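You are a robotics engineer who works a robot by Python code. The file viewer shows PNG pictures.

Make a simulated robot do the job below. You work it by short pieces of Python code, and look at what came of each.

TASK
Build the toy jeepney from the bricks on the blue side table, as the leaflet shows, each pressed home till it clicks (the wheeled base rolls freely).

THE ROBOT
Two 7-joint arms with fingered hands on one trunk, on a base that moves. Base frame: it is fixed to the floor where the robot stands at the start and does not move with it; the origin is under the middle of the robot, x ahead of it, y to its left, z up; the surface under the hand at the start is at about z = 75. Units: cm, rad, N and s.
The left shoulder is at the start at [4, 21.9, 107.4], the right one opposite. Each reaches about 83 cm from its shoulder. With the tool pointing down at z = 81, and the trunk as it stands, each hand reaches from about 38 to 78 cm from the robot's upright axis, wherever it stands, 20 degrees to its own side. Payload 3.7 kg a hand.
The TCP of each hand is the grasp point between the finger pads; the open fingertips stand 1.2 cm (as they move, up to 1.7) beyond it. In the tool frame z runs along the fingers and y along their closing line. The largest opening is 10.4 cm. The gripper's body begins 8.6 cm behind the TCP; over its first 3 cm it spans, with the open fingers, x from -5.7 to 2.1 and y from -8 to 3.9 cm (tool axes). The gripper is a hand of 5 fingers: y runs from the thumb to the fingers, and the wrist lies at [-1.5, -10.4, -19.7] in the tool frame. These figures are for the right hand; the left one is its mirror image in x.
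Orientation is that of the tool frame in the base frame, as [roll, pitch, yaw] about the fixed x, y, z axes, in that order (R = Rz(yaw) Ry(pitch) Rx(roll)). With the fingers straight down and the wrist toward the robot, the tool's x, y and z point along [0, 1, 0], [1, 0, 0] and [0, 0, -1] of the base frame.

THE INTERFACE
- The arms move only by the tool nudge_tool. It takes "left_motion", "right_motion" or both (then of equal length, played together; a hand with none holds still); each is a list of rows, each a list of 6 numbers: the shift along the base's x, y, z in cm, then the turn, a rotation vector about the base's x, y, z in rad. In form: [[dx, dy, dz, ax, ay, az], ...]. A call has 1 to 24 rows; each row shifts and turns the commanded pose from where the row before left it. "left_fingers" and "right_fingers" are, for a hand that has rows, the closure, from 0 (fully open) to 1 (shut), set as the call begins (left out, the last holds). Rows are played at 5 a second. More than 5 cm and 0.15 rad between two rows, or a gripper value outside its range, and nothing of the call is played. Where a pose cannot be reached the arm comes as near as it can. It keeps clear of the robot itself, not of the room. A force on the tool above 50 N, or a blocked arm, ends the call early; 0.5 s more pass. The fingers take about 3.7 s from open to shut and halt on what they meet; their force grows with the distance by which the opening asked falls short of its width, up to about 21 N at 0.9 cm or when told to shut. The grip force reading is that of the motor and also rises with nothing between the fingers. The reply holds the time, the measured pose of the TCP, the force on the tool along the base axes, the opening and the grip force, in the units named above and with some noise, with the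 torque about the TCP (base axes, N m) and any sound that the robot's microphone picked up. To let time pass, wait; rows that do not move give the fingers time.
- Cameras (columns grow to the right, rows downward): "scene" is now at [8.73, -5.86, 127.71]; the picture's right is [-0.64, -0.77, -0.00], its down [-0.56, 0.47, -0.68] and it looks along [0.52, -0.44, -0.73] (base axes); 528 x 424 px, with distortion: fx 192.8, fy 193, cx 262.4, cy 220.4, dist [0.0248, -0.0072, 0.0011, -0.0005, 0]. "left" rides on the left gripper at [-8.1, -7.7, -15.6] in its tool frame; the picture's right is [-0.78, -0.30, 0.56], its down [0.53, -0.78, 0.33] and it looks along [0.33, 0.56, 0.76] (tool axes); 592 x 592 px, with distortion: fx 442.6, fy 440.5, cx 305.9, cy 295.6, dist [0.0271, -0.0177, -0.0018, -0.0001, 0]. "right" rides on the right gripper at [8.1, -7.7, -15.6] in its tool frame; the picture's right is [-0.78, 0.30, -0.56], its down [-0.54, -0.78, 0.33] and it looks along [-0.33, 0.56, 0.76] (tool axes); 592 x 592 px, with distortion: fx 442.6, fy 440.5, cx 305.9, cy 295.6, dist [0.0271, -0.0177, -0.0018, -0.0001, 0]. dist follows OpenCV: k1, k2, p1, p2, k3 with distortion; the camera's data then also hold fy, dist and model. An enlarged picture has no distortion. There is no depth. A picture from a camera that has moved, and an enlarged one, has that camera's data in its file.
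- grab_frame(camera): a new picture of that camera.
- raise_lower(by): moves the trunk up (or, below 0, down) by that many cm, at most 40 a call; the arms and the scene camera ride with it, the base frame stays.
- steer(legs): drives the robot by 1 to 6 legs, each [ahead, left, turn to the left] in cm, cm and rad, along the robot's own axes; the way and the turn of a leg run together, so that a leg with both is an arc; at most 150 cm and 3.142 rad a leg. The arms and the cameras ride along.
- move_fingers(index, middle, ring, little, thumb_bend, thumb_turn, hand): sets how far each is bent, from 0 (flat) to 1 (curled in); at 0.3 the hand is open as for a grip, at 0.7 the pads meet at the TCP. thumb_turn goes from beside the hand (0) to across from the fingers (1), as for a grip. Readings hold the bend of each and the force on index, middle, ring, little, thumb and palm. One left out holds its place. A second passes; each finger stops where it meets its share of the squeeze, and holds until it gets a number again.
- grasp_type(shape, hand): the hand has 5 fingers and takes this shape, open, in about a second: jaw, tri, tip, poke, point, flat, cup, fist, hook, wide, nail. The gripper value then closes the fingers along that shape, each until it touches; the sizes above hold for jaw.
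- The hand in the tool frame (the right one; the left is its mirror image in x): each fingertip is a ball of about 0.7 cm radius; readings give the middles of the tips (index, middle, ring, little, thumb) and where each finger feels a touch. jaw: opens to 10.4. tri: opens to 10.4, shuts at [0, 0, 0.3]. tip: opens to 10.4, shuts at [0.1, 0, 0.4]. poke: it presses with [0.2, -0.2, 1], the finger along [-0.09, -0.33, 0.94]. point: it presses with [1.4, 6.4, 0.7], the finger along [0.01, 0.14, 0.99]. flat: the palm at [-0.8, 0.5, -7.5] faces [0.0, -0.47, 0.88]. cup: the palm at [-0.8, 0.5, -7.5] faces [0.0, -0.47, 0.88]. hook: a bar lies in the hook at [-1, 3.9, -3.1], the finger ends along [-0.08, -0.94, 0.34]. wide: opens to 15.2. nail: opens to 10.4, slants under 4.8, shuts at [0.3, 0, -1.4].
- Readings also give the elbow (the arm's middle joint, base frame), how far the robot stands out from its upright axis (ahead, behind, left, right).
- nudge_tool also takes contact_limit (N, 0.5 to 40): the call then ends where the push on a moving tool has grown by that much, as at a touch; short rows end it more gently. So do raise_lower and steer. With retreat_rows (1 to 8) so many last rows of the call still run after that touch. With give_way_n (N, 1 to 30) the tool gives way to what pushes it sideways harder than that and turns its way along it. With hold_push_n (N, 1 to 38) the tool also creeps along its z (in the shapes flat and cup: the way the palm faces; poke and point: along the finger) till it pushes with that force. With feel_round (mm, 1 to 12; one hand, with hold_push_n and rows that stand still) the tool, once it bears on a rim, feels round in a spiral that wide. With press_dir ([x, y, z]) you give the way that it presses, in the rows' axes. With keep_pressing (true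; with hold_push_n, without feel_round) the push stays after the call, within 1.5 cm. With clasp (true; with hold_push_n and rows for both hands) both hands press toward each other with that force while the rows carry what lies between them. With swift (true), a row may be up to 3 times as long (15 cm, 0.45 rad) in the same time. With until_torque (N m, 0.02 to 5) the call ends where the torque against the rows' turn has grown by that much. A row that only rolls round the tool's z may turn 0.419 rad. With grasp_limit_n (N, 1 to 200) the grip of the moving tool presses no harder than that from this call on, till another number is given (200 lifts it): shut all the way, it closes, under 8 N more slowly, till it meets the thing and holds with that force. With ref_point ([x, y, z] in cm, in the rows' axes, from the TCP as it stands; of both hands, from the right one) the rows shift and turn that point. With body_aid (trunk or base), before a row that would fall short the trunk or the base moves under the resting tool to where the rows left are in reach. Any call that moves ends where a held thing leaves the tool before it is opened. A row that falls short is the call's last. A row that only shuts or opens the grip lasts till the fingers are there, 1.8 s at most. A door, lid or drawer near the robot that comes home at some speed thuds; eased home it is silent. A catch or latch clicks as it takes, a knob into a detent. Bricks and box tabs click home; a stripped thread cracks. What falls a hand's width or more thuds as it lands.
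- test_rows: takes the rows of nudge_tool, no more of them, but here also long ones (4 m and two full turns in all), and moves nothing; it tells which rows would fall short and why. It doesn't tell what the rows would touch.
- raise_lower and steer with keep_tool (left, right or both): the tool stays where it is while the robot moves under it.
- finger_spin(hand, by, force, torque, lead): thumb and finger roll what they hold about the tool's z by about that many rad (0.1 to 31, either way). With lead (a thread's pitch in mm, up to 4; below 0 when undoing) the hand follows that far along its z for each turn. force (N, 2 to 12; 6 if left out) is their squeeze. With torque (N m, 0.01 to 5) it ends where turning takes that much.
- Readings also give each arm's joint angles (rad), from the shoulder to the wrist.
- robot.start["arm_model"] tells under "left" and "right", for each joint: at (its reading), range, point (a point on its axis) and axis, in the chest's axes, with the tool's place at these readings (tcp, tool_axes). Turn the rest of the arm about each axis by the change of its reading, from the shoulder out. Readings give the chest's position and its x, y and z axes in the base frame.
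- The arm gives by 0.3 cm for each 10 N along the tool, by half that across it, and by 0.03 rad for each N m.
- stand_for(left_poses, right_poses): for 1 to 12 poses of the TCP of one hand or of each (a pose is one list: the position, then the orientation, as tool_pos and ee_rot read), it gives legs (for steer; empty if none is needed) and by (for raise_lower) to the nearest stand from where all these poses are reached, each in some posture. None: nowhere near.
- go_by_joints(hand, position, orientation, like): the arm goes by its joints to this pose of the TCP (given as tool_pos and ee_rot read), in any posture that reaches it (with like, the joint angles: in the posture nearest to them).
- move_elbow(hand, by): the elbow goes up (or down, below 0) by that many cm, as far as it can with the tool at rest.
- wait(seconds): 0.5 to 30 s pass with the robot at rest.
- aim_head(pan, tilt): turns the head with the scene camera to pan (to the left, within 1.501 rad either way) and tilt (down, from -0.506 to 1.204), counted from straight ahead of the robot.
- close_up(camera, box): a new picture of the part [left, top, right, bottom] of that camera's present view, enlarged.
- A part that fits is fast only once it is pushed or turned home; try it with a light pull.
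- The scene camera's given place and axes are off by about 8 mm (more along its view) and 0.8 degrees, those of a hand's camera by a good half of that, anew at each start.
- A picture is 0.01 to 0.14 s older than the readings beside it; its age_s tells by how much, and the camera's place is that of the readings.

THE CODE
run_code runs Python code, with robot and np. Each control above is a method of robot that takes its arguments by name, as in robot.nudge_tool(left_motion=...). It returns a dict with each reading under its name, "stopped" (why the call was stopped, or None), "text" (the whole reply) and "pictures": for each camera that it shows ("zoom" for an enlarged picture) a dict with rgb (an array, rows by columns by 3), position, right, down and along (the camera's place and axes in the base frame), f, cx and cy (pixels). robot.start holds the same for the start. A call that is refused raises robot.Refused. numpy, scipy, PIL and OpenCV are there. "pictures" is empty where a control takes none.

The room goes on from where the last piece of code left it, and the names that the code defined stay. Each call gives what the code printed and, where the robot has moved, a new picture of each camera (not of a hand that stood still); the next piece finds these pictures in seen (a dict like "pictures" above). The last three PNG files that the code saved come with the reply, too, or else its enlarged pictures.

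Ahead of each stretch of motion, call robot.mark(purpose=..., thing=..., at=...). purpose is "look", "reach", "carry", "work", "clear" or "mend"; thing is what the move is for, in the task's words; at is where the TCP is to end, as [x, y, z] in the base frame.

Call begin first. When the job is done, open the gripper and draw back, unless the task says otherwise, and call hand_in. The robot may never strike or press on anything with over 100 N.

Request:
begin()

```text
The code runs in /workdir/runs/start0.
clock: 0.0
left_tool_pos: [45.82, -5.86, 110.04]
left_ee_rot: [3.141, -0.001, 1.57]
left_contact_force: [0.1, -0.9, -0.6]
left_moment: [0.0, -0.01, 0.03]
left_finger_gap: 10.35
left_grip_force: 0.1
left_shape: jaw
left_bend: [0.3, 0.3, 0.3, 0.3, 0.3, 0.97]
left_finger forces: [0.0, 0.0, 0.0, 0.0, 0.0, 0.0]
left_fingertips: [[-0.57, 5.79, 0.31], [1.13, 5.87, 0.38], [2.8, 6.01, 0.0], [4.26, 5.79, -1.92], [-0.05, -5.84, 0.14]]
left_joint angles: [2.107, 0.136, -1.466, 1.545, -1.682, 1.656, -1.744]
left_elbow: [31.12, 24.14, 123.91]
right_tool_pos: [35.31, -41.89, 103.1]
right_ee_rot: [-3.141, -0.002, 1.57]
right_contact_force: [-0.4, 0.2, -0.2]
right_moment: [0.0, -0.01, 0.01]
right_finger_gap: 10.35
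right_grip_force: 0.1
right_shape: jaw
right_bend: [0.3, 0.3, 0.3, 0.3, 0.3, 0.97]
right_finger forces: [0.0, 0.0, 0.0, 0.0, 0.0, 0.0]
right_fingertips: [[0.64, 5.83, 0.36], [-1.12, 5.93, 0.36], [-2.86, 5.89, -0.02], [-4.24, 5.62, -1.97], [-0.03, -5.95, 0.22]]
right_joint angles: [0.667, 2.077, -0.393, 2.112, 1.871, -1.025, 0.347]
right_elbow: [-3.74, -50.22, 120.01]
trunk travel left (down, up): [-31.1, 16.0]
robot x, y, heading: [-0.38, -0.06, 0.003]
stands out: [53.4, 39.4, 29.8, 57.6]
chest position: [0.1, -0.2, 107.35]
chest axes: [[1.0, 0.0, -0.0006], [0.0, 1.0, 0.0021], [0.0006, -0.0021, 1.0]]
head pan, tilt: [-0.698, 0.817]
at 0 s; pictures: scene, right, left
```

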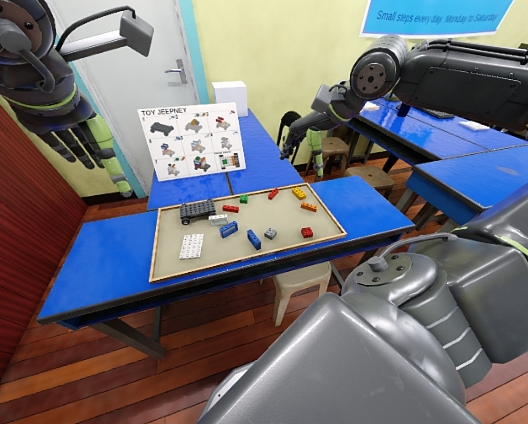

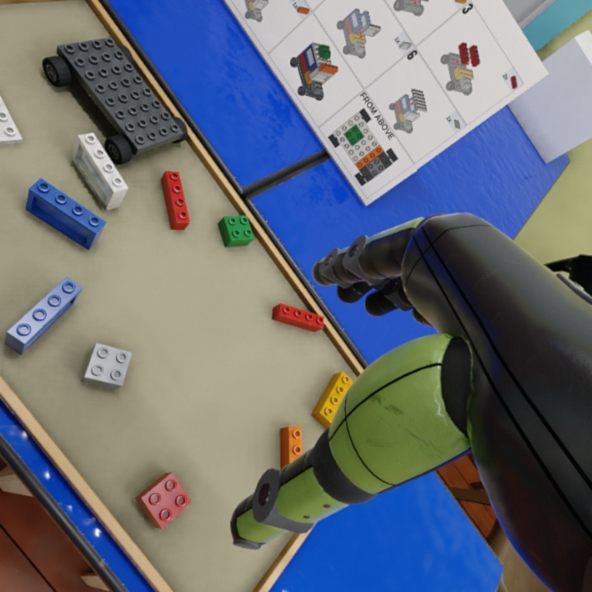

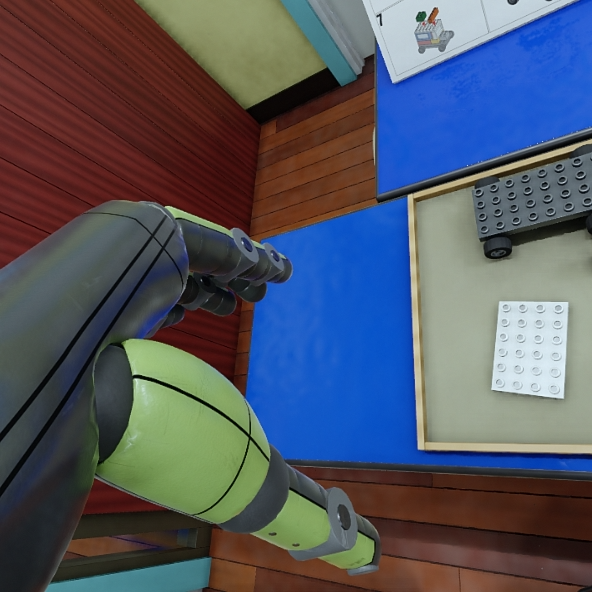

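```python
from PIL import Image
import cv2
def save(p,name):
    Image.fromarray(p['rgb']).save(name)
print(robot.start.keys())
r=robot.close_up(camera='scene',box=[135,95,255,190]); z=r['pictures']['zoom']; print({k:v for k,v in z.items() if k!='rgb'}, z['rgb'].shape); save(z,'a.png'); Z1=z
r=robot.close_up(camera='scene',box=[145,170,355,290]); z=r['pictures']['zoom']; save(z,'b.png'); Z2=z
r=robot.close_up(camera='right',box=[240,0,540,220]); z=r['pictures']['zoom']; save(z,'c.png'); Z3=z
print(r['text'])
```

```text
dict_keys(['stopped', 'text', 'clock', 'left_tool_pos', 'left_ee_rot', 'left_contact_force', 'left_moment', 'left_finger_gap', 'left_grip_force', 'left_shape', 'left_bend', 'left_finger forces', 'left_fingertips', 'left_joint angles', 'left_elbow', 'right_tool_pos', 'right_ee_rot', 'right_contact_force', 'right_moment', 'right_finger_gap', 'right_grip_force', 'right_shape', 'right_bend', 'right_finger forces', 'right_fingertips', 'right_joint angles', 'right_elbow', 'trunk travel left (down, up)', 'robot x, y, heading', 'stands out', 'chest position', 'chest axes', 'head pan, tilt', 'pictures', 'arm_model'])
{'position': array([  8.73,  -5.86, 127.71]), 'right': array([-0.6432, -0.7657, -0.0012]), 'down': array([-0.559 ,  0.4706, -0.6827]), 'along': array([ 0.5233, -0.4384, -0.7307]), 'f': 856.8, 'cx': 560.3, 'cy': 555.8, 'age_s': 0.046} (425, 528, 3)
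1.99 times; it has an f, cx and cy of its own
at 0 s; pictures: a.png, b.png, c.png
```

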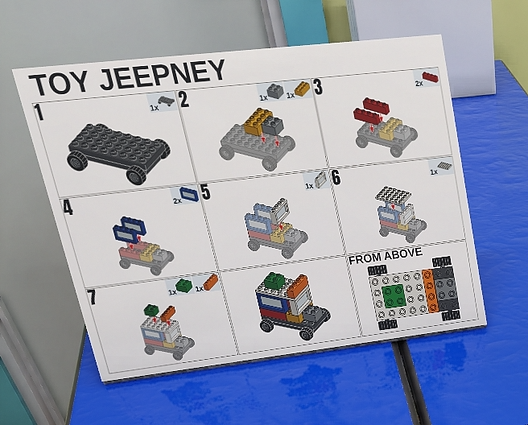

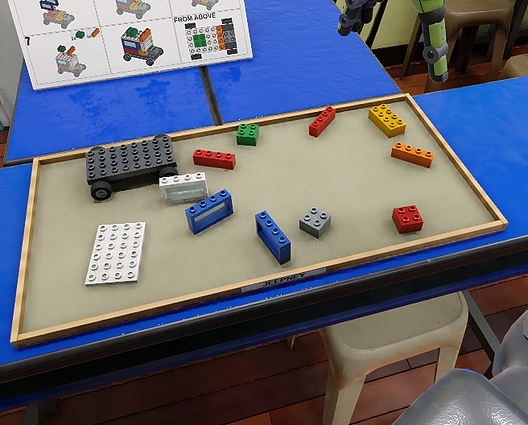

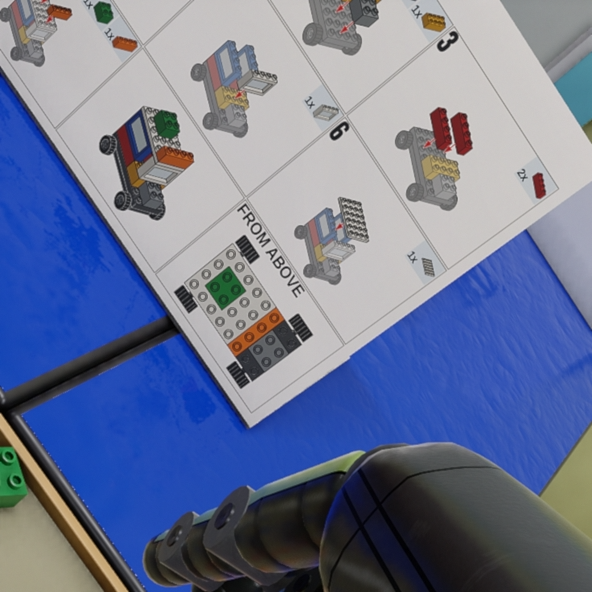

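```python
def zoom(cam,box):
    return robot.close_up(camera=cam,box=box)['pictures']['zoom']
def big(p,name,s=2):
    im=Image.fromarray(p['rgb']); im.resize((im.width*s,im.height*s),Image.LANCZOS).save(name)
z=zoom('scene',[170,103,245,163]); big(z,'a.png',3)
z=zoom('scene',[143,125,218,185]); big(z,'b.png',3)
z=zoom('right',[315,90,413,188]); big(z,'c.png',2)
```

```text
at 0 s; pictures: a.png, b.png, c.png
```

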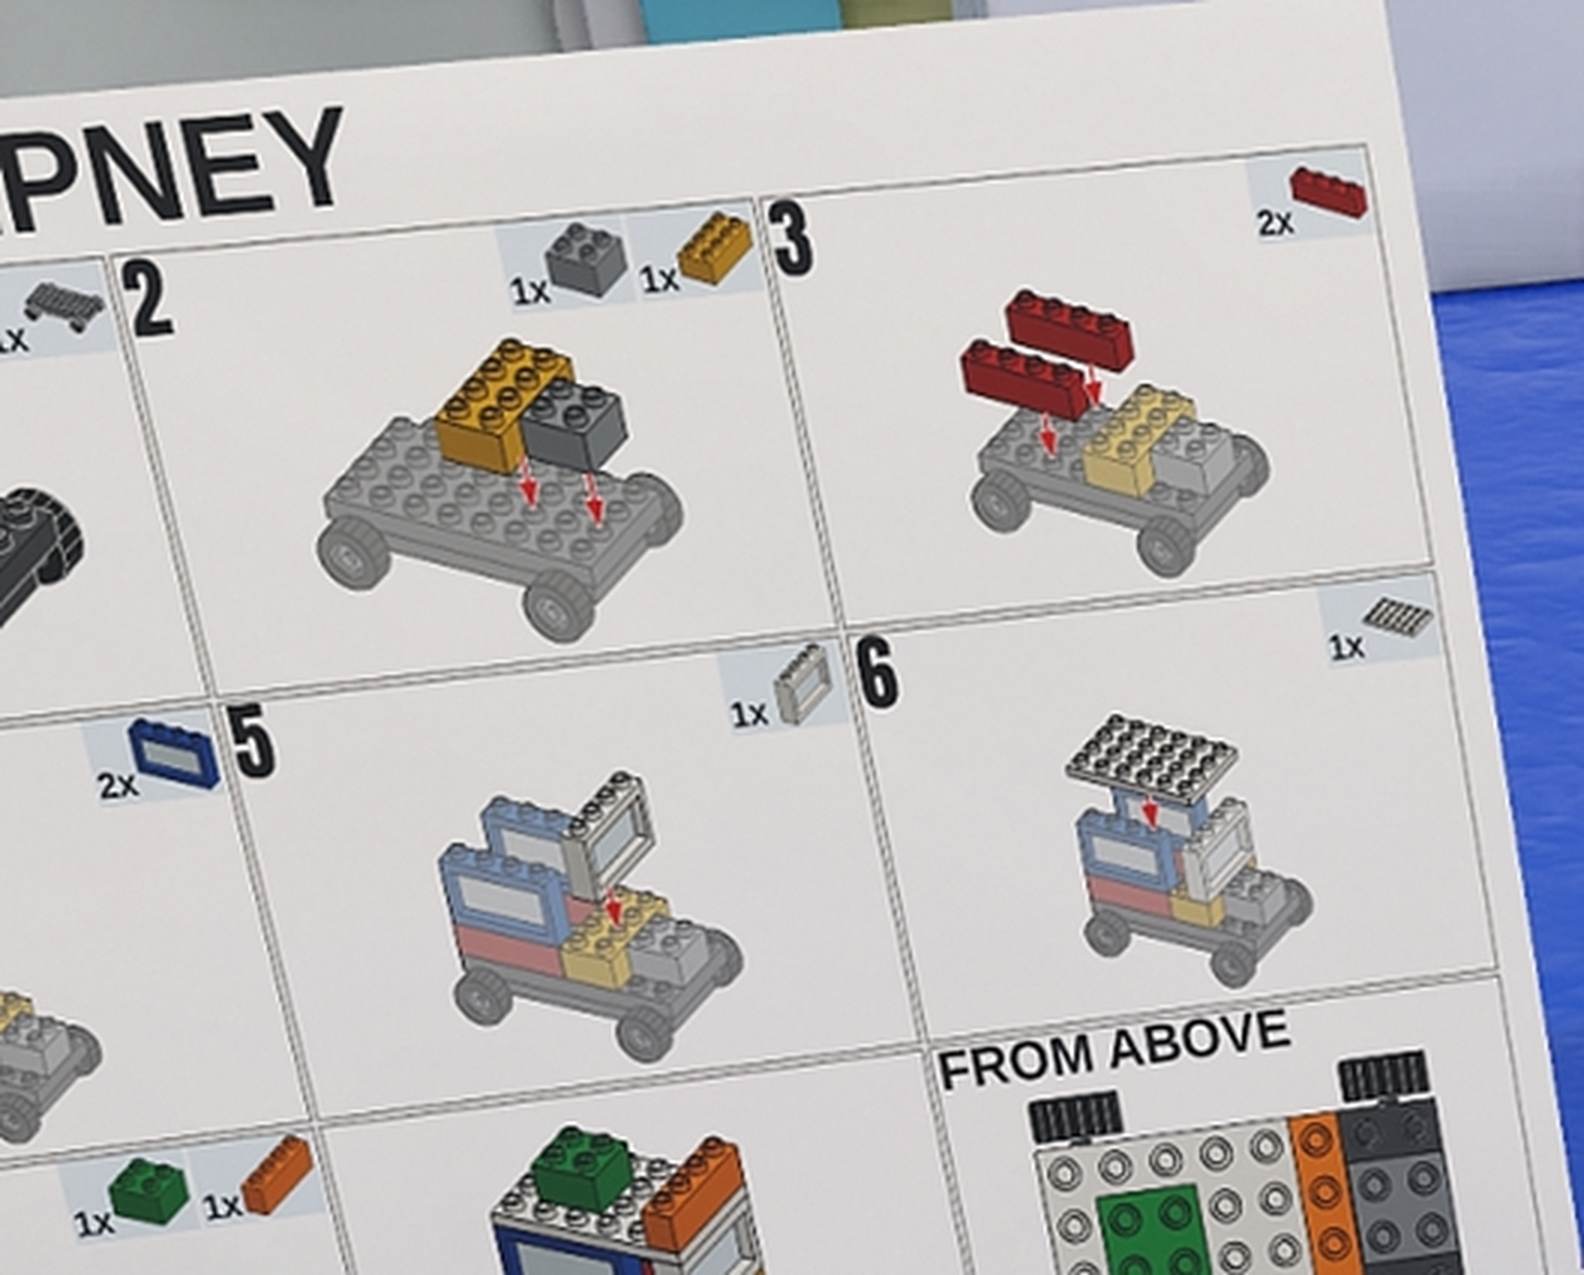

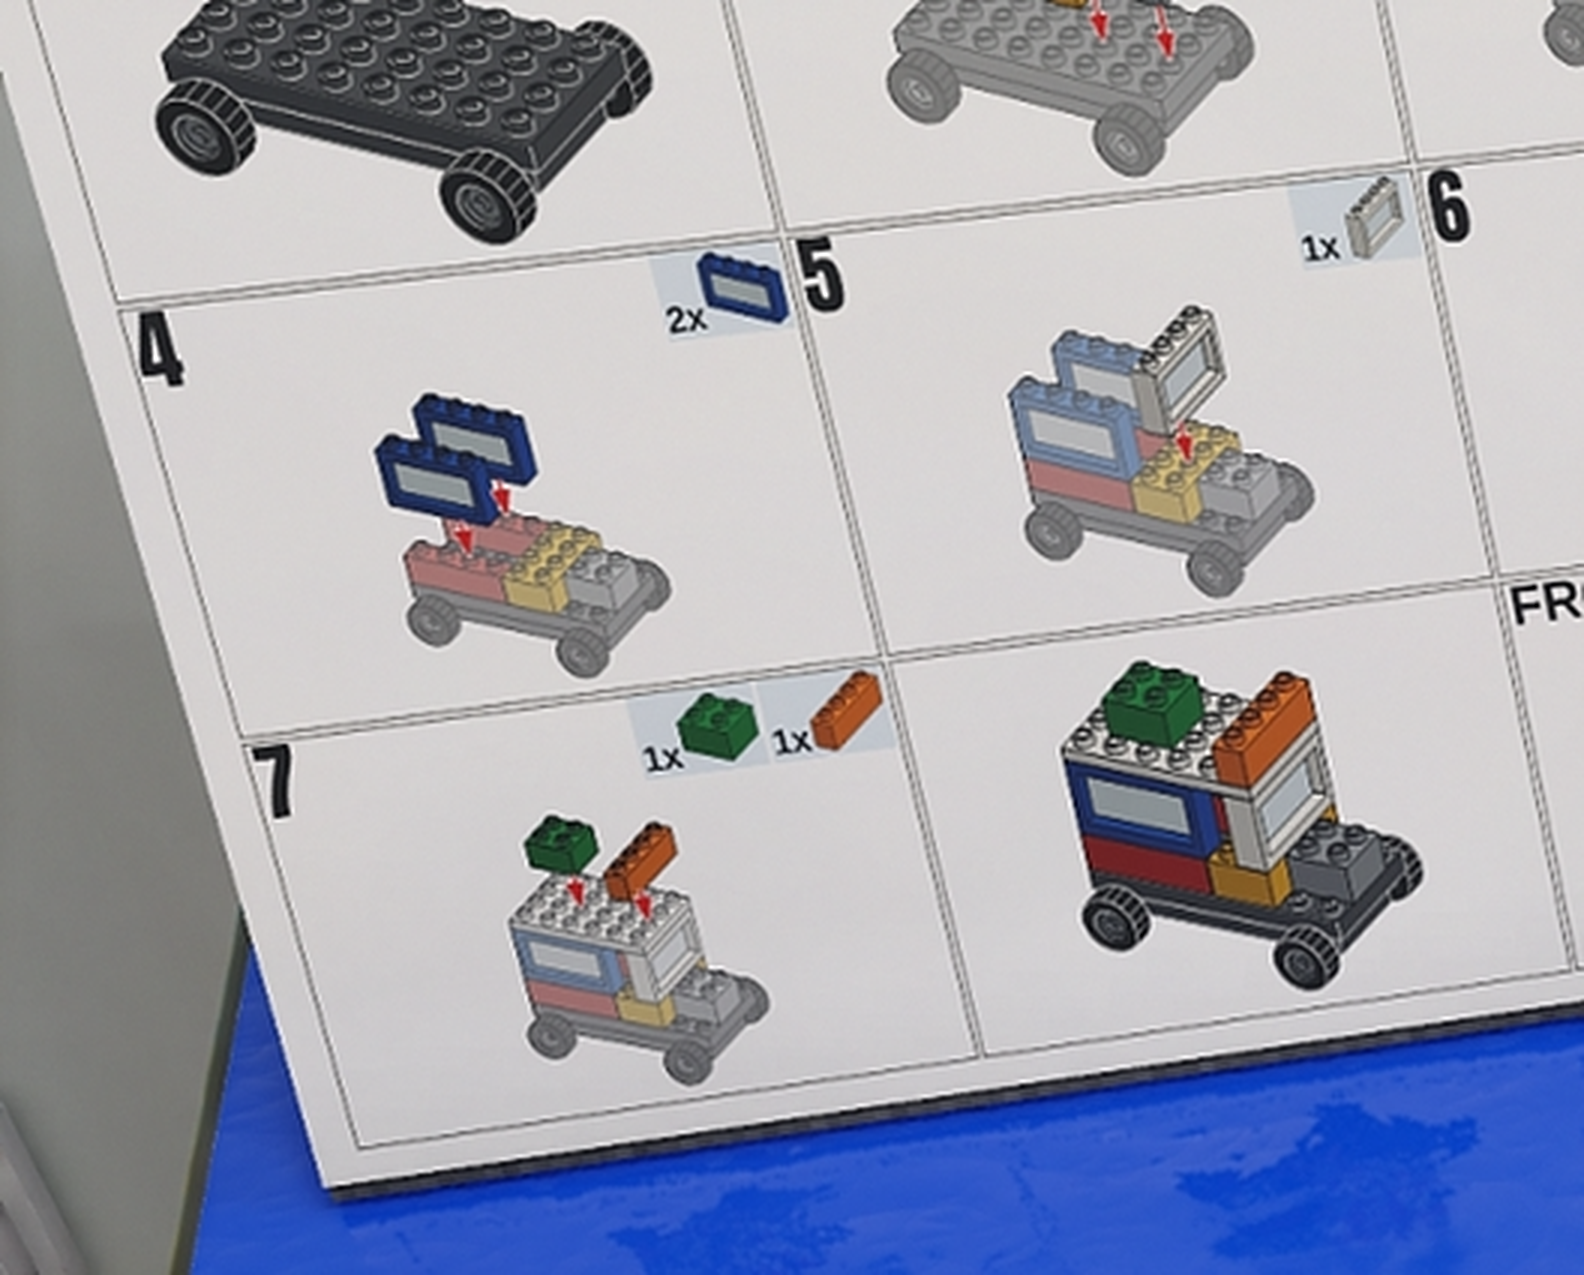

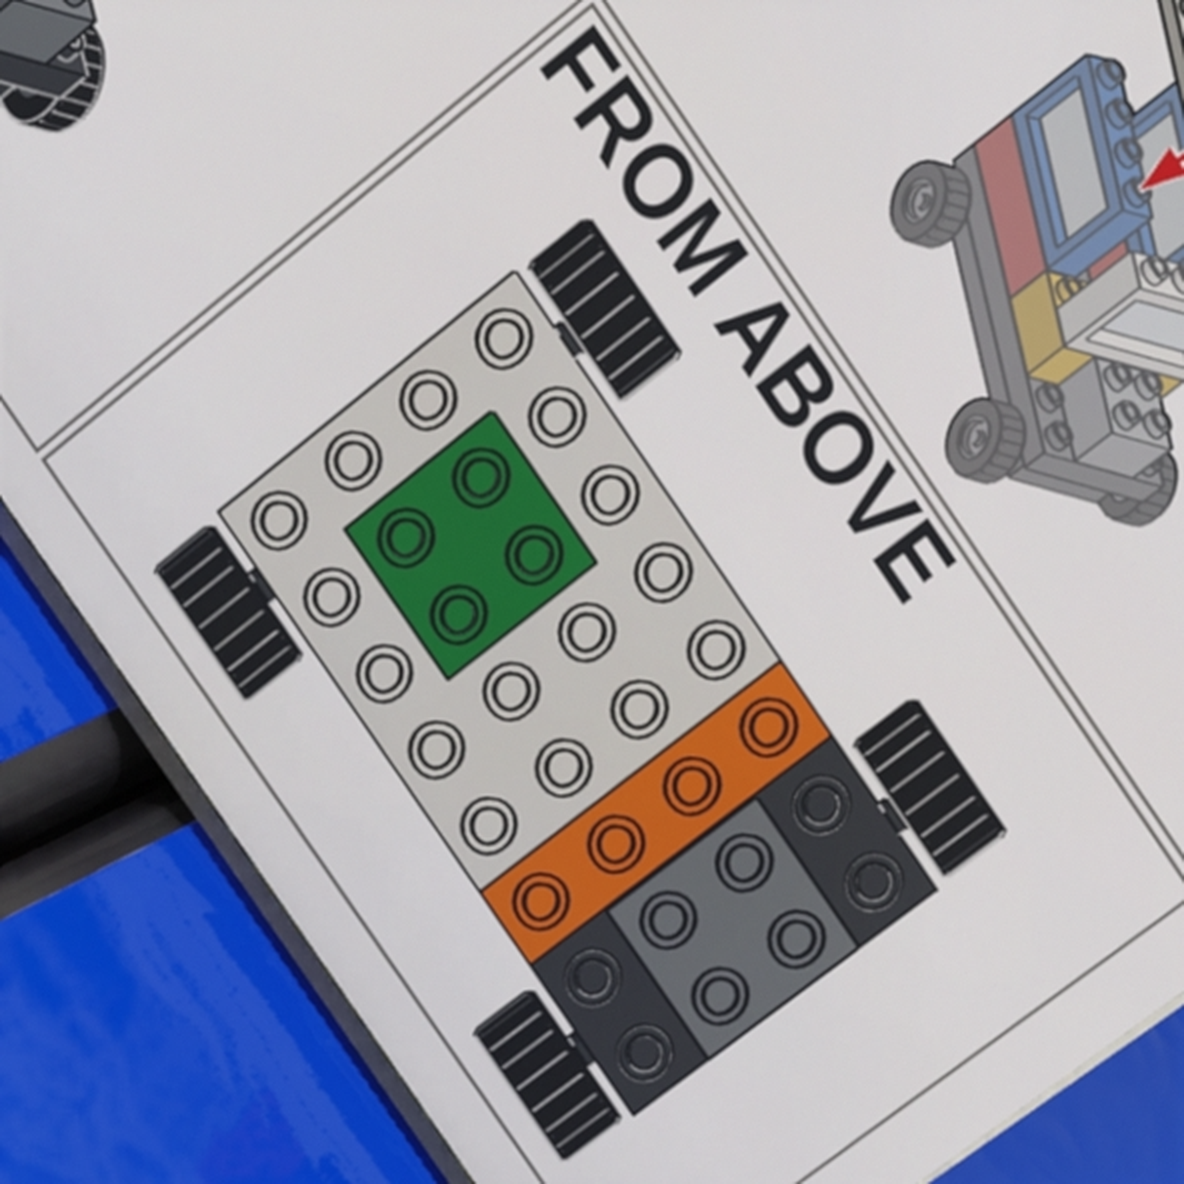

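```python
S1=zoom('scene',[170,190,258,262]); big(S1,'a.png',2)
R1=zoom('right',[20,20,260,260]); big(R1,'b.png',2)
L1=zoom('left',[420,130,592,302]); big(L1,'c.png',2)
for p in (S1,R1,L1): print({k:v for k,v in p.items() if k!='rgb'})
print(robot.start['arm_model'])
```

```text
{'position': array([  8.73,  -5.86, 127.71]), 'right': array([-0.6432, -0.7657, -0.0012]), 'down': array([-0.559 ,  0.4706, -0.6827]), 'along': array([ 0.5233, -0.4384, -0.7307]), 'f': 1140.8, 'cx': 548.6, 'cy': 179.6, 'age_s': 0.046}
{'position': array([ 27.56, -33.91, 118.75]), 'right': array([ 0.2974, -0.7768,  0.5551]), 'down': array([-0.7769, -0.5349, -0.3322]), 'along': array([ 0.5549, -0.3325, -0.7626]), 'f': 1097.7, 'cx': 703.7, 'cy': 679.0, 'age_s': 0.051}
{'position': array([ 38.15, -14.02, 125.6 ]), 'right': array([-0.2962, -0.7758, -0.5572]), 'down': array([-0.7772,  0.5348, -0.3315]), 'along': array([ 0.5551,  0.3348, -0.7614]), 'f': 1523.6, 'cx': -388.0, 'cy': 568.7, 'age_s': 0.025}
{'left': {'at': [2.10661, 0.13701, -1.46573, 1.54549, -1.68215, 1.65667, -1.74323], 'range': [[-1.15192, 2.96706], [-0.40143, 2.56563], [-2.56563, 2.56563], [0.03491, 2.51327], [-2.86234, 2.86234], [-2.00713, 2.00713], [-3.00197, 3.00197]], 'point': [[3.94, 15.29, 0.03], [3.94, 22.14, 0.01], [12.04, 23.45, 4.83], [31.08, 24.54, 16.39], [33.57, 15.67, 19.03], [35.25, -3.86, 22.5], [38.57, -3.88, 18.11]], 'axis': [[0.0, -1.0, 0.0021], [-0.5111, 0.0018, 0.8595], [-0.8515, -0.1376, -0.506], [0.5206, -0.1057, -0.8472], [-0.0847, 0.981, -0.1744], [0.7865, 0.1733, 0.5928], [-0.6023, 0.0026, 0.7983]], 'slides': [False, False, False, False, False, False, False], 'tcp': [45.71, -5.43, 2.78], 'tool_axes': [[0.0002, 1.0, -0.0031], [1.0, -0.0002, 0.0006], [0.0006, -0.0031, -1.0]]}, 'right': {'at': [0.66706, 2.07642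, -0.39322, 2.11132, 1.87082, -1.02416, 0.34715], 'range': [[-1.15192, 2.96706], [-0.40143, 2.56563], [-2.56563, 2.56563], [0.03491, 2.51327], [-2.86234, 2.86234], [-2.00713, 2.00713], [-3.00197, 3.00197]], 'point': [[3.94, -14.84, 0.09], [3.94, -21.69, 0.11], [1.09, -30.01, 3.74], [-3.71, -49.78, 12.85], [5.68, -48.74, 14.46], [24.68, -42.95, 15.82], [27.99, -42.96, 11.43]], 'axis': [[0.0, -1.0, 0.0021], [-0.7853, -0.0013, -0.6191], [-0.2999, -0.8741, 0.3822], [-0.1994, 0.4492, 0.8709], [0.9542, 0.2912, 0.0682], [0.2719, -0.9397, 0.2077], [0.6024, -0.0021, -0.7982]], 'slides': [False, False, False, False, False, False, False], 'tcp': [35.14, -41.5, -3.9], 'tool_axes': [[-0.0003, 1.0, -0.0028], [1.0, 0.0003, 0.0008], [0.0008, -0.0028, -1.0]]}}
at 0 s; pictures: a.png, b.png, c.png
```

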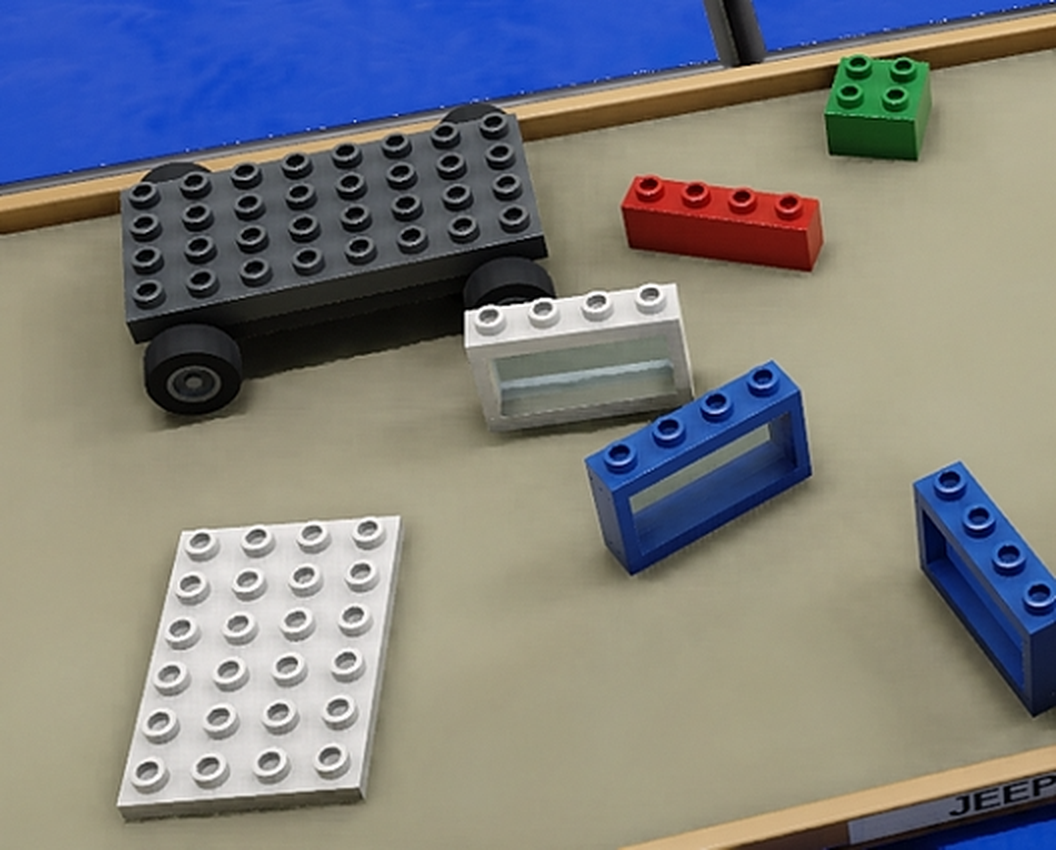

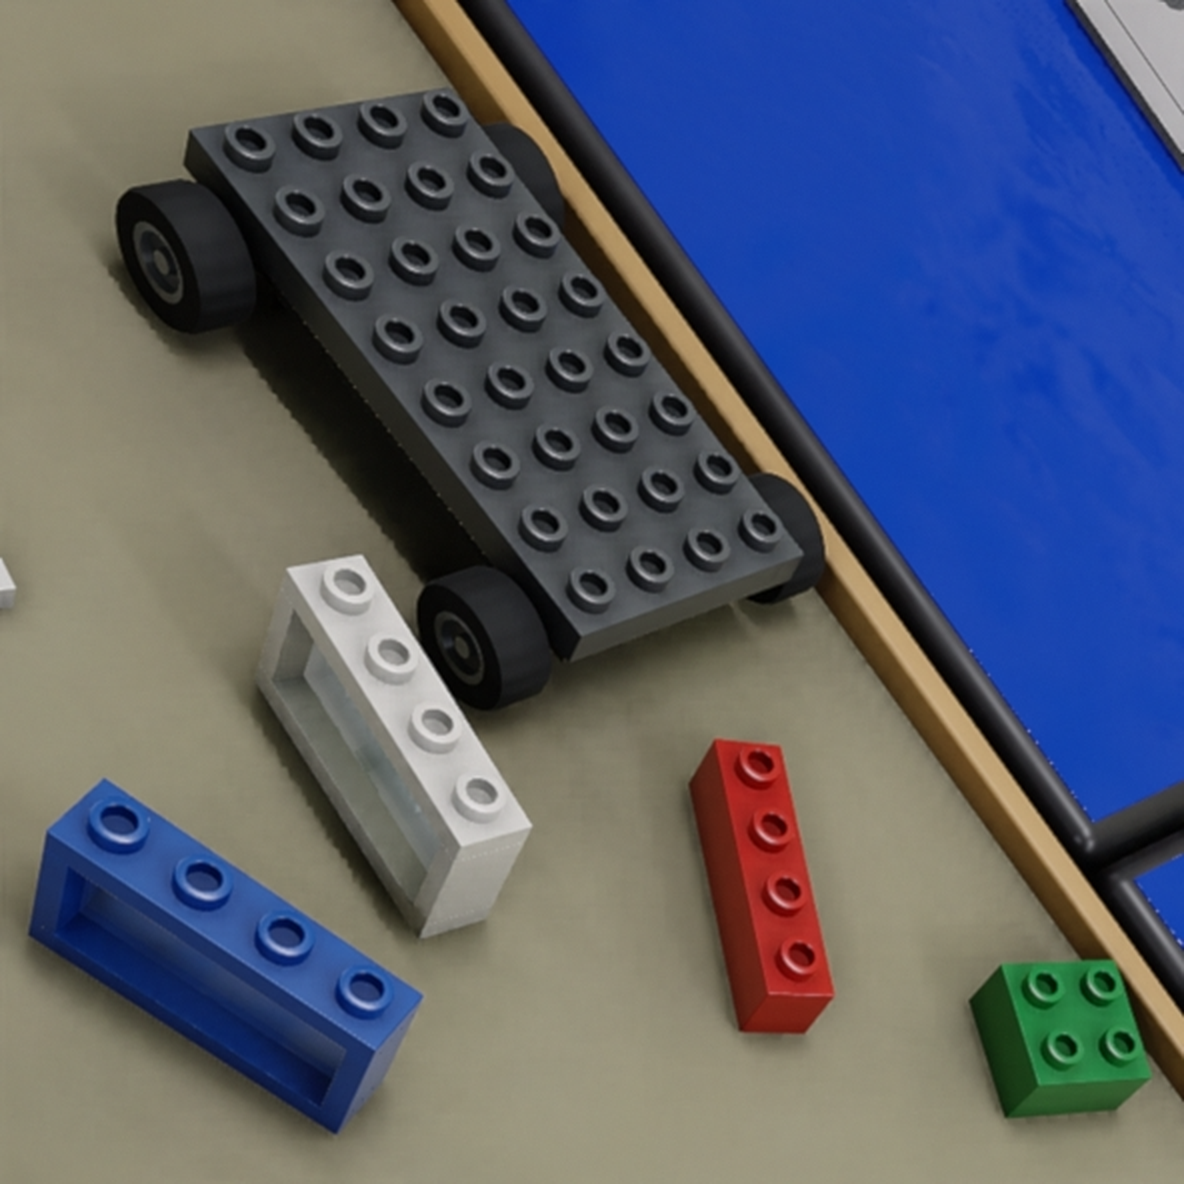

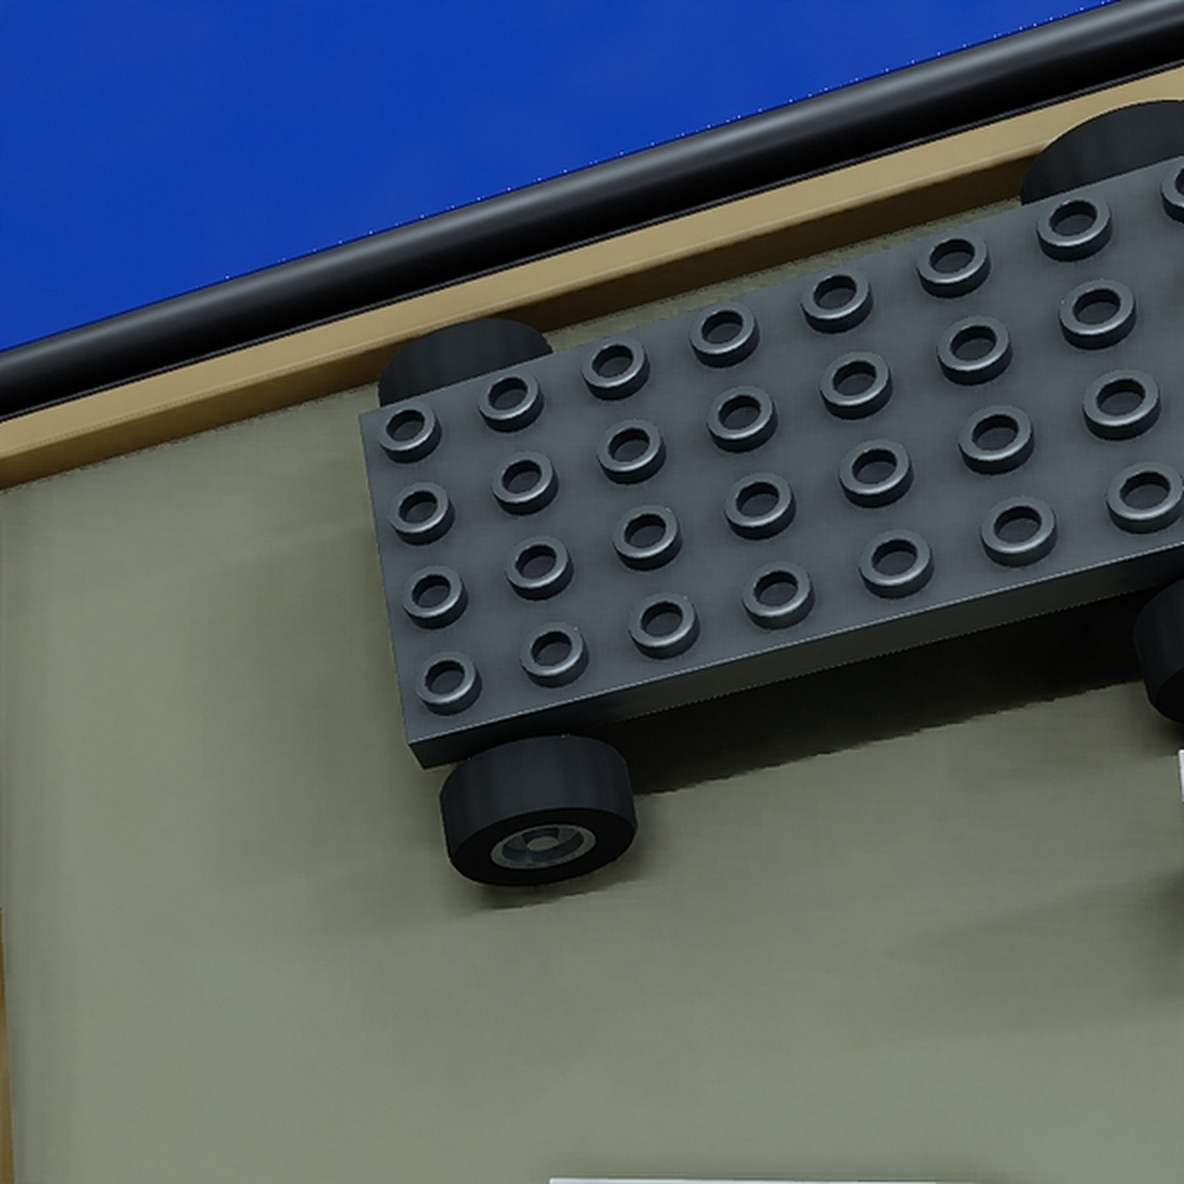

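```python
from scipy.spatial.transform import Rotation as Rot
from scipy.optimize import least_squares
np.set_printoptions(precision=3,suppress=True,linewidth=150)
def ray(p,u,v,s=1):
    u=(u+0.5)/s-0.5; v=(v+0.5)/s-0.5
    d=np.array(p['along'])+np.array(p['right'])*(u-p['cx'])/p['f']+np.array(p['down'])*(v-p['cy'])/p['f']
    return np.array(p['position'],float),d/np.linalg.norm(d)
def tri(rays):
    A=np.zeros((3,3));b=np.zeros(3)
    for o,d in rays:
        M=np.eye(3)-np.outer(d,d);A+=M;b+=M@o
    x=np.linalg.solve(A,b)
    return x,[round(float(np.linalg.norm(np.cross(x-o,d))),2) for o,d in rays]
def onz(p,u,v,z,s=1):
    o,d=ray(p,u,v,s); return o+d*(z-o[2])/d[2]
for s,r_,l in [((147,291),(249,141),(448,679)),((142,190),(444,107),(408,428)),((461,226),(542,522),(1145,491)),((445,133),(716,467),(1073,222))]:
    print(tri([ray(S1,*s,2),ray(R1,*r_,2),ray(L1,*l,2)]), tri([ray(R1,*r_,2),ray(L1,*l,2)]))
S2=zoom('scene',[240,175,328,247]); big(S2,'a.png',2)
R2=zoom('right',[0,260,280,540]); big(R2,'b.png',2)
R3=zoom('right',[200,270,400,470]); big(R3,'c.png',2)
```

```text
(array([ 67.072, -16.161,  76.806]), [0.73, 0.33, 0.85]) (array([ 65.689, -16.809,  78.822]), [0.13, 0.13])
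(array([ 71.819, -18.068,  76.721]), [0.75, 0.32, 0.89]) (array([ 70.227, -18.64 ,  78.789]), [0.2, 0.2])
(array([ 63.015, -25.397,  77.107]), [0.98, 0.24, 1.06]) (array([ 61.671, -25.789,  79.263]), [0.2, 0.2])
(array([ 67.752, -27.335,  76.906]), [0.99, 0.26, 1.09]) (array([ 66.197, -27.627,  79.138]), [0.26, 0.26])
at 0 s; pictures: a.png, b.png, c.png
```

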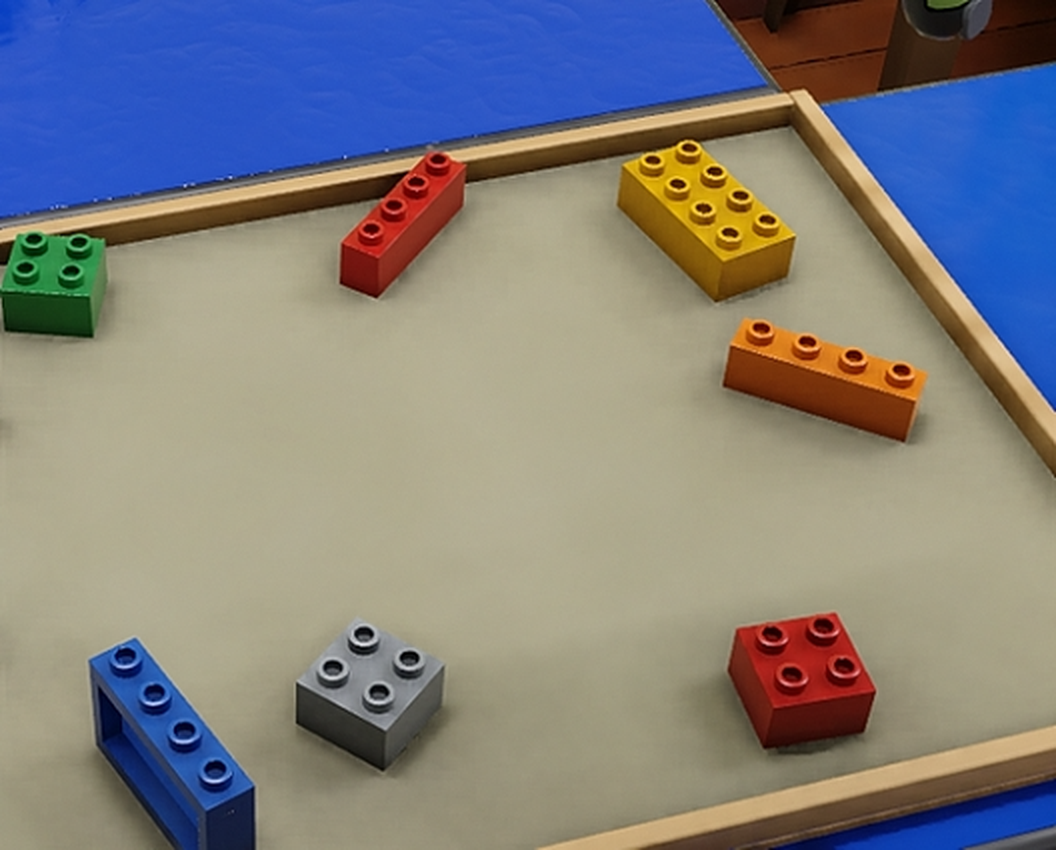

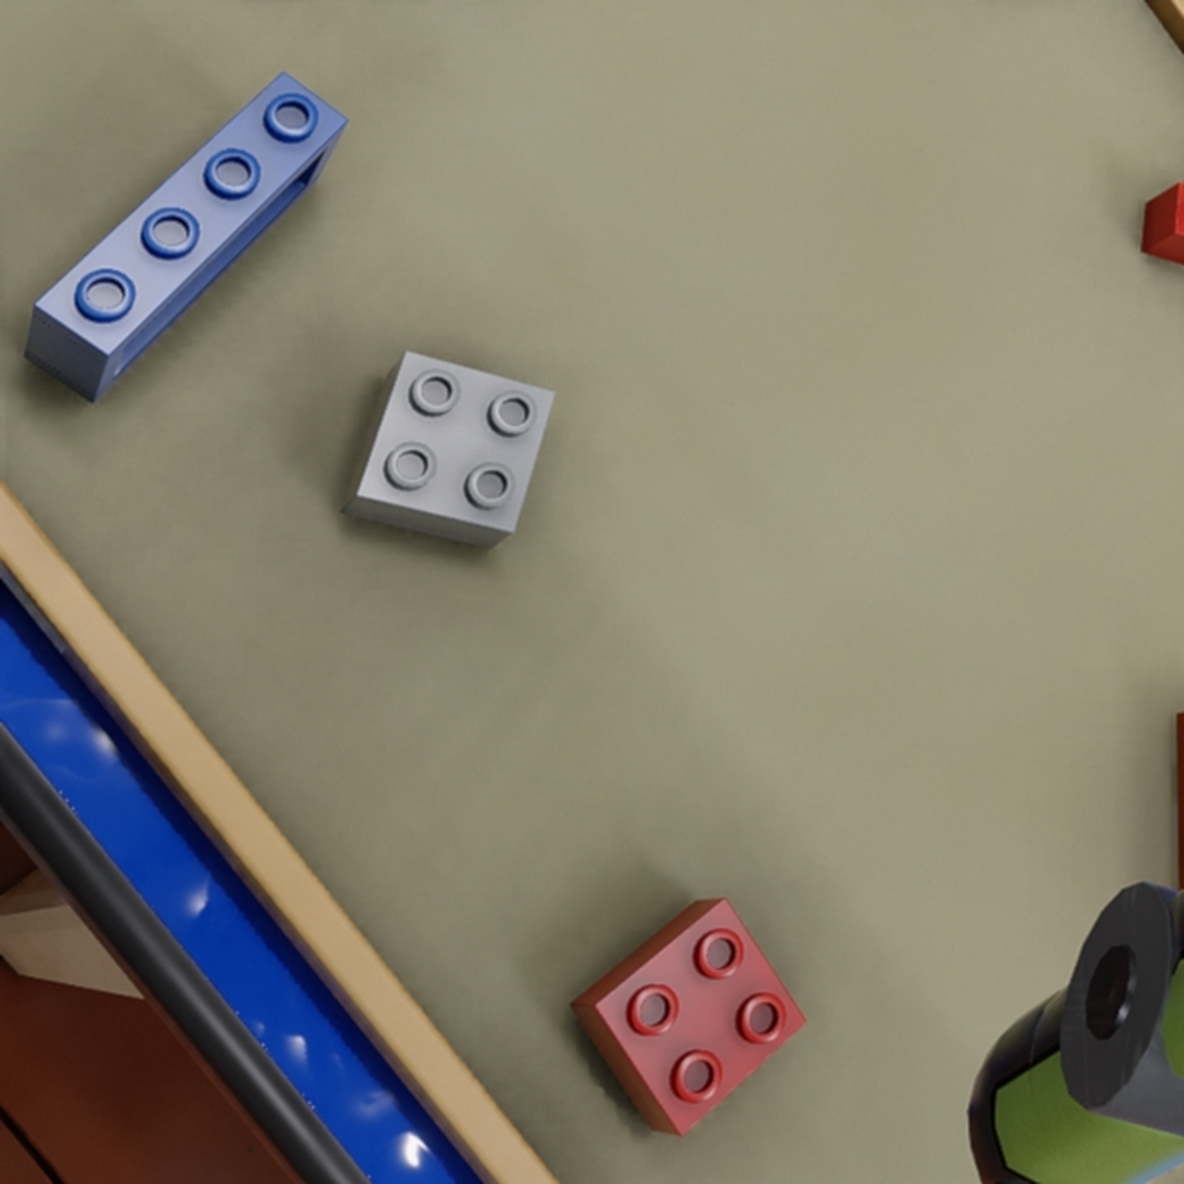

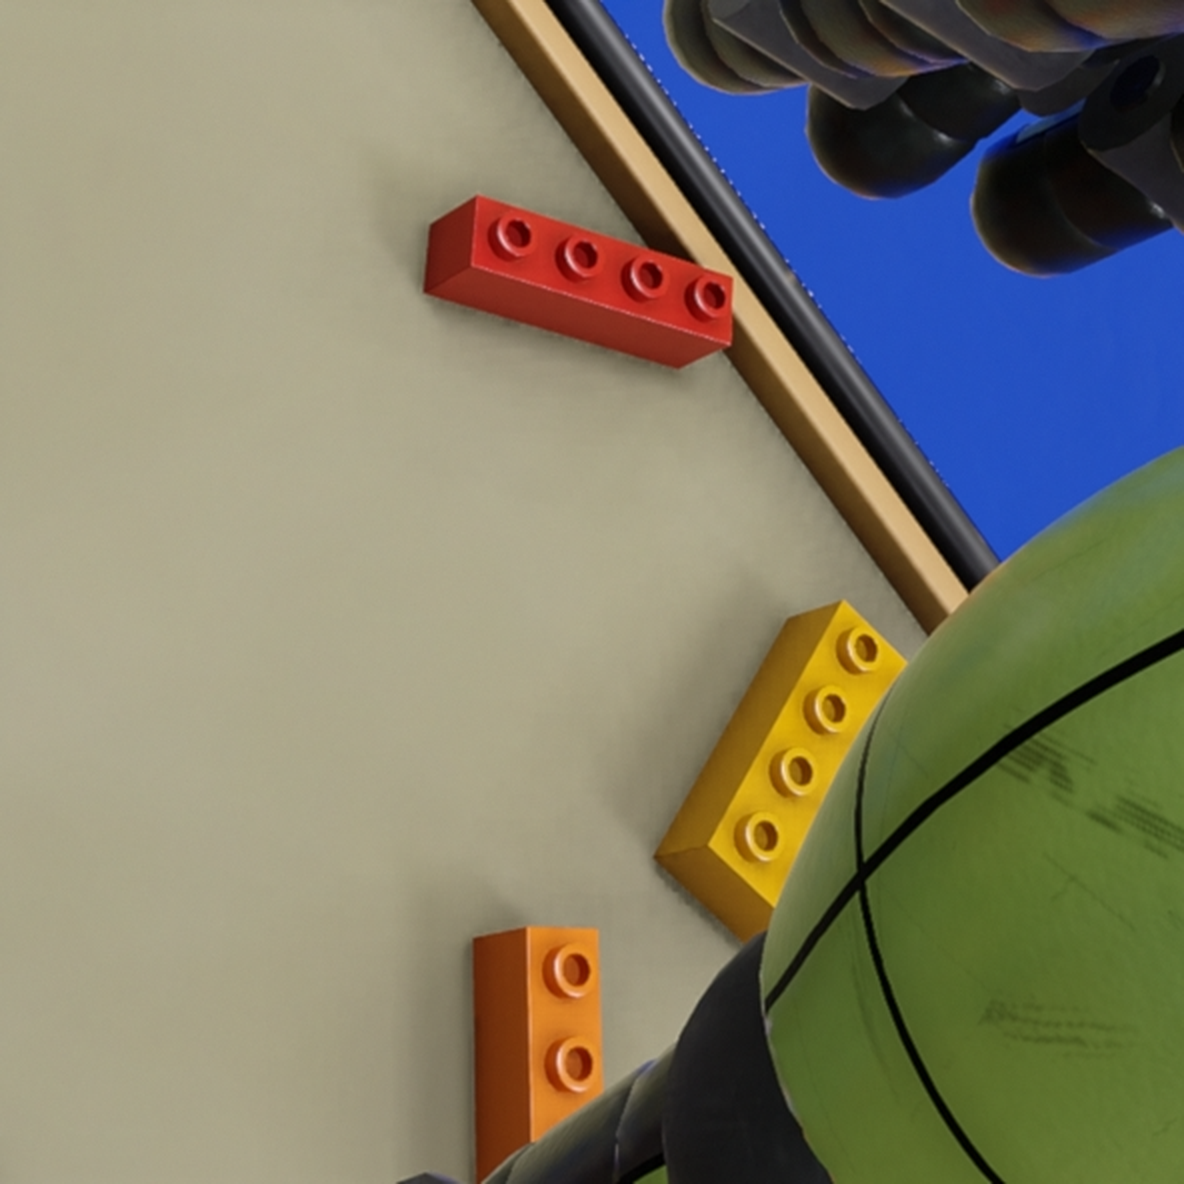

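```python
L2=zoom('left',[470,285,592,407]); big(L2,'a.png',2)
S3=zoom('scene',[174,226,214,264]); big(S3,'b.png',2)
R4=zoom('right',[18,125,138,255]); big(R4,'c.png',2)
for nm,p,pts,z in [('grey',R2,[(434,391),(512,412),(409,464),(490,485)],77.9),
 ('blueB',R2,[(291,116),(104,294)],79.8),('blueA',R1,[(119,823),(364,990)],79.8),('white',R1,[(347,583),(480,795)],79.8),
 ('redA',R1,[(759,764),(800,958)],77.9),('green',R1,[(1044,987),(1103,985),(1063,1048),(1122,1045)],77.9),
 ('redB',R3,[(514,236),(710,297)],77.9),('yellow',R3,[(860,650),(760,836)],77.9),('orange',R3,[(572,969),(573,1064)],77.9),
 ('base',R1,[(249,141),(444,107),(591,586),(762,526)],79.8)]:
    P=np.array([onz(p,*q,z,2) for q in pts]); d=P[1]-P[0]
    print(nm,P.mean(0),np.linalg.norm(d),np.degrees(np.arctan2(d[1],d[0])))
for q in [(34,158),(407,94),(508,227),(10,344)]: print(onz(Z2,*q,76.5))
p=robot.start['pictures']['scene']
for q in [(38,321),(414,226),(80,222),(357,176)]: print('table',onz(p,*q,75))
```

```text
grey [ 39.309 -36.67   77.9  ] 1.5898300556812095 -76.3392331587741
blueB [ 40.422 -30.192  79.8  ] 4.758113668807619 172.07201509454833
blueA [ 49.486 -26.459  79.8  ] 4.7441255093860155 -92.5032365588451
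white [ 55.601 -26.125  79.8  ] 4.82932547604854 -119.59509331287651
redA [ 58.758 -33.359  77.9  ] 4.795810693101243 -141.36249452032678
green [ 60.125 -40.825  77.9  ] 1.6016445954897336 -47.246207758236324
redB [ 54.751 -52.356  77.9  ] 4.720203877729271 -72.74760439054148
yellow [ 48.074 -59.898  77.9  ] 4.681217764572416 167.23687796472697
orange [ 41.033 -56.7    77.9  ] 1.600982997255048 -157.72718285316884
base [ 64.632 -23.135  79.8  ] 4.65572666597446 -22.475943854880285
[ 75.897 -10.261  76.5  ]
[ 50.062 -66.245  76.5  ]
[ 21.632 -53.886  76.5  ]
[47.651  2.677 76.5  ]
table [56.328 28.05  75.   ]
table [  8.822 -77.883  75.   ]
table [89.539 14.924 75.   ]
table [ 39.621 -90.56   75.   ]
at 0 s; pictures: a.png, b.png, c.png
```

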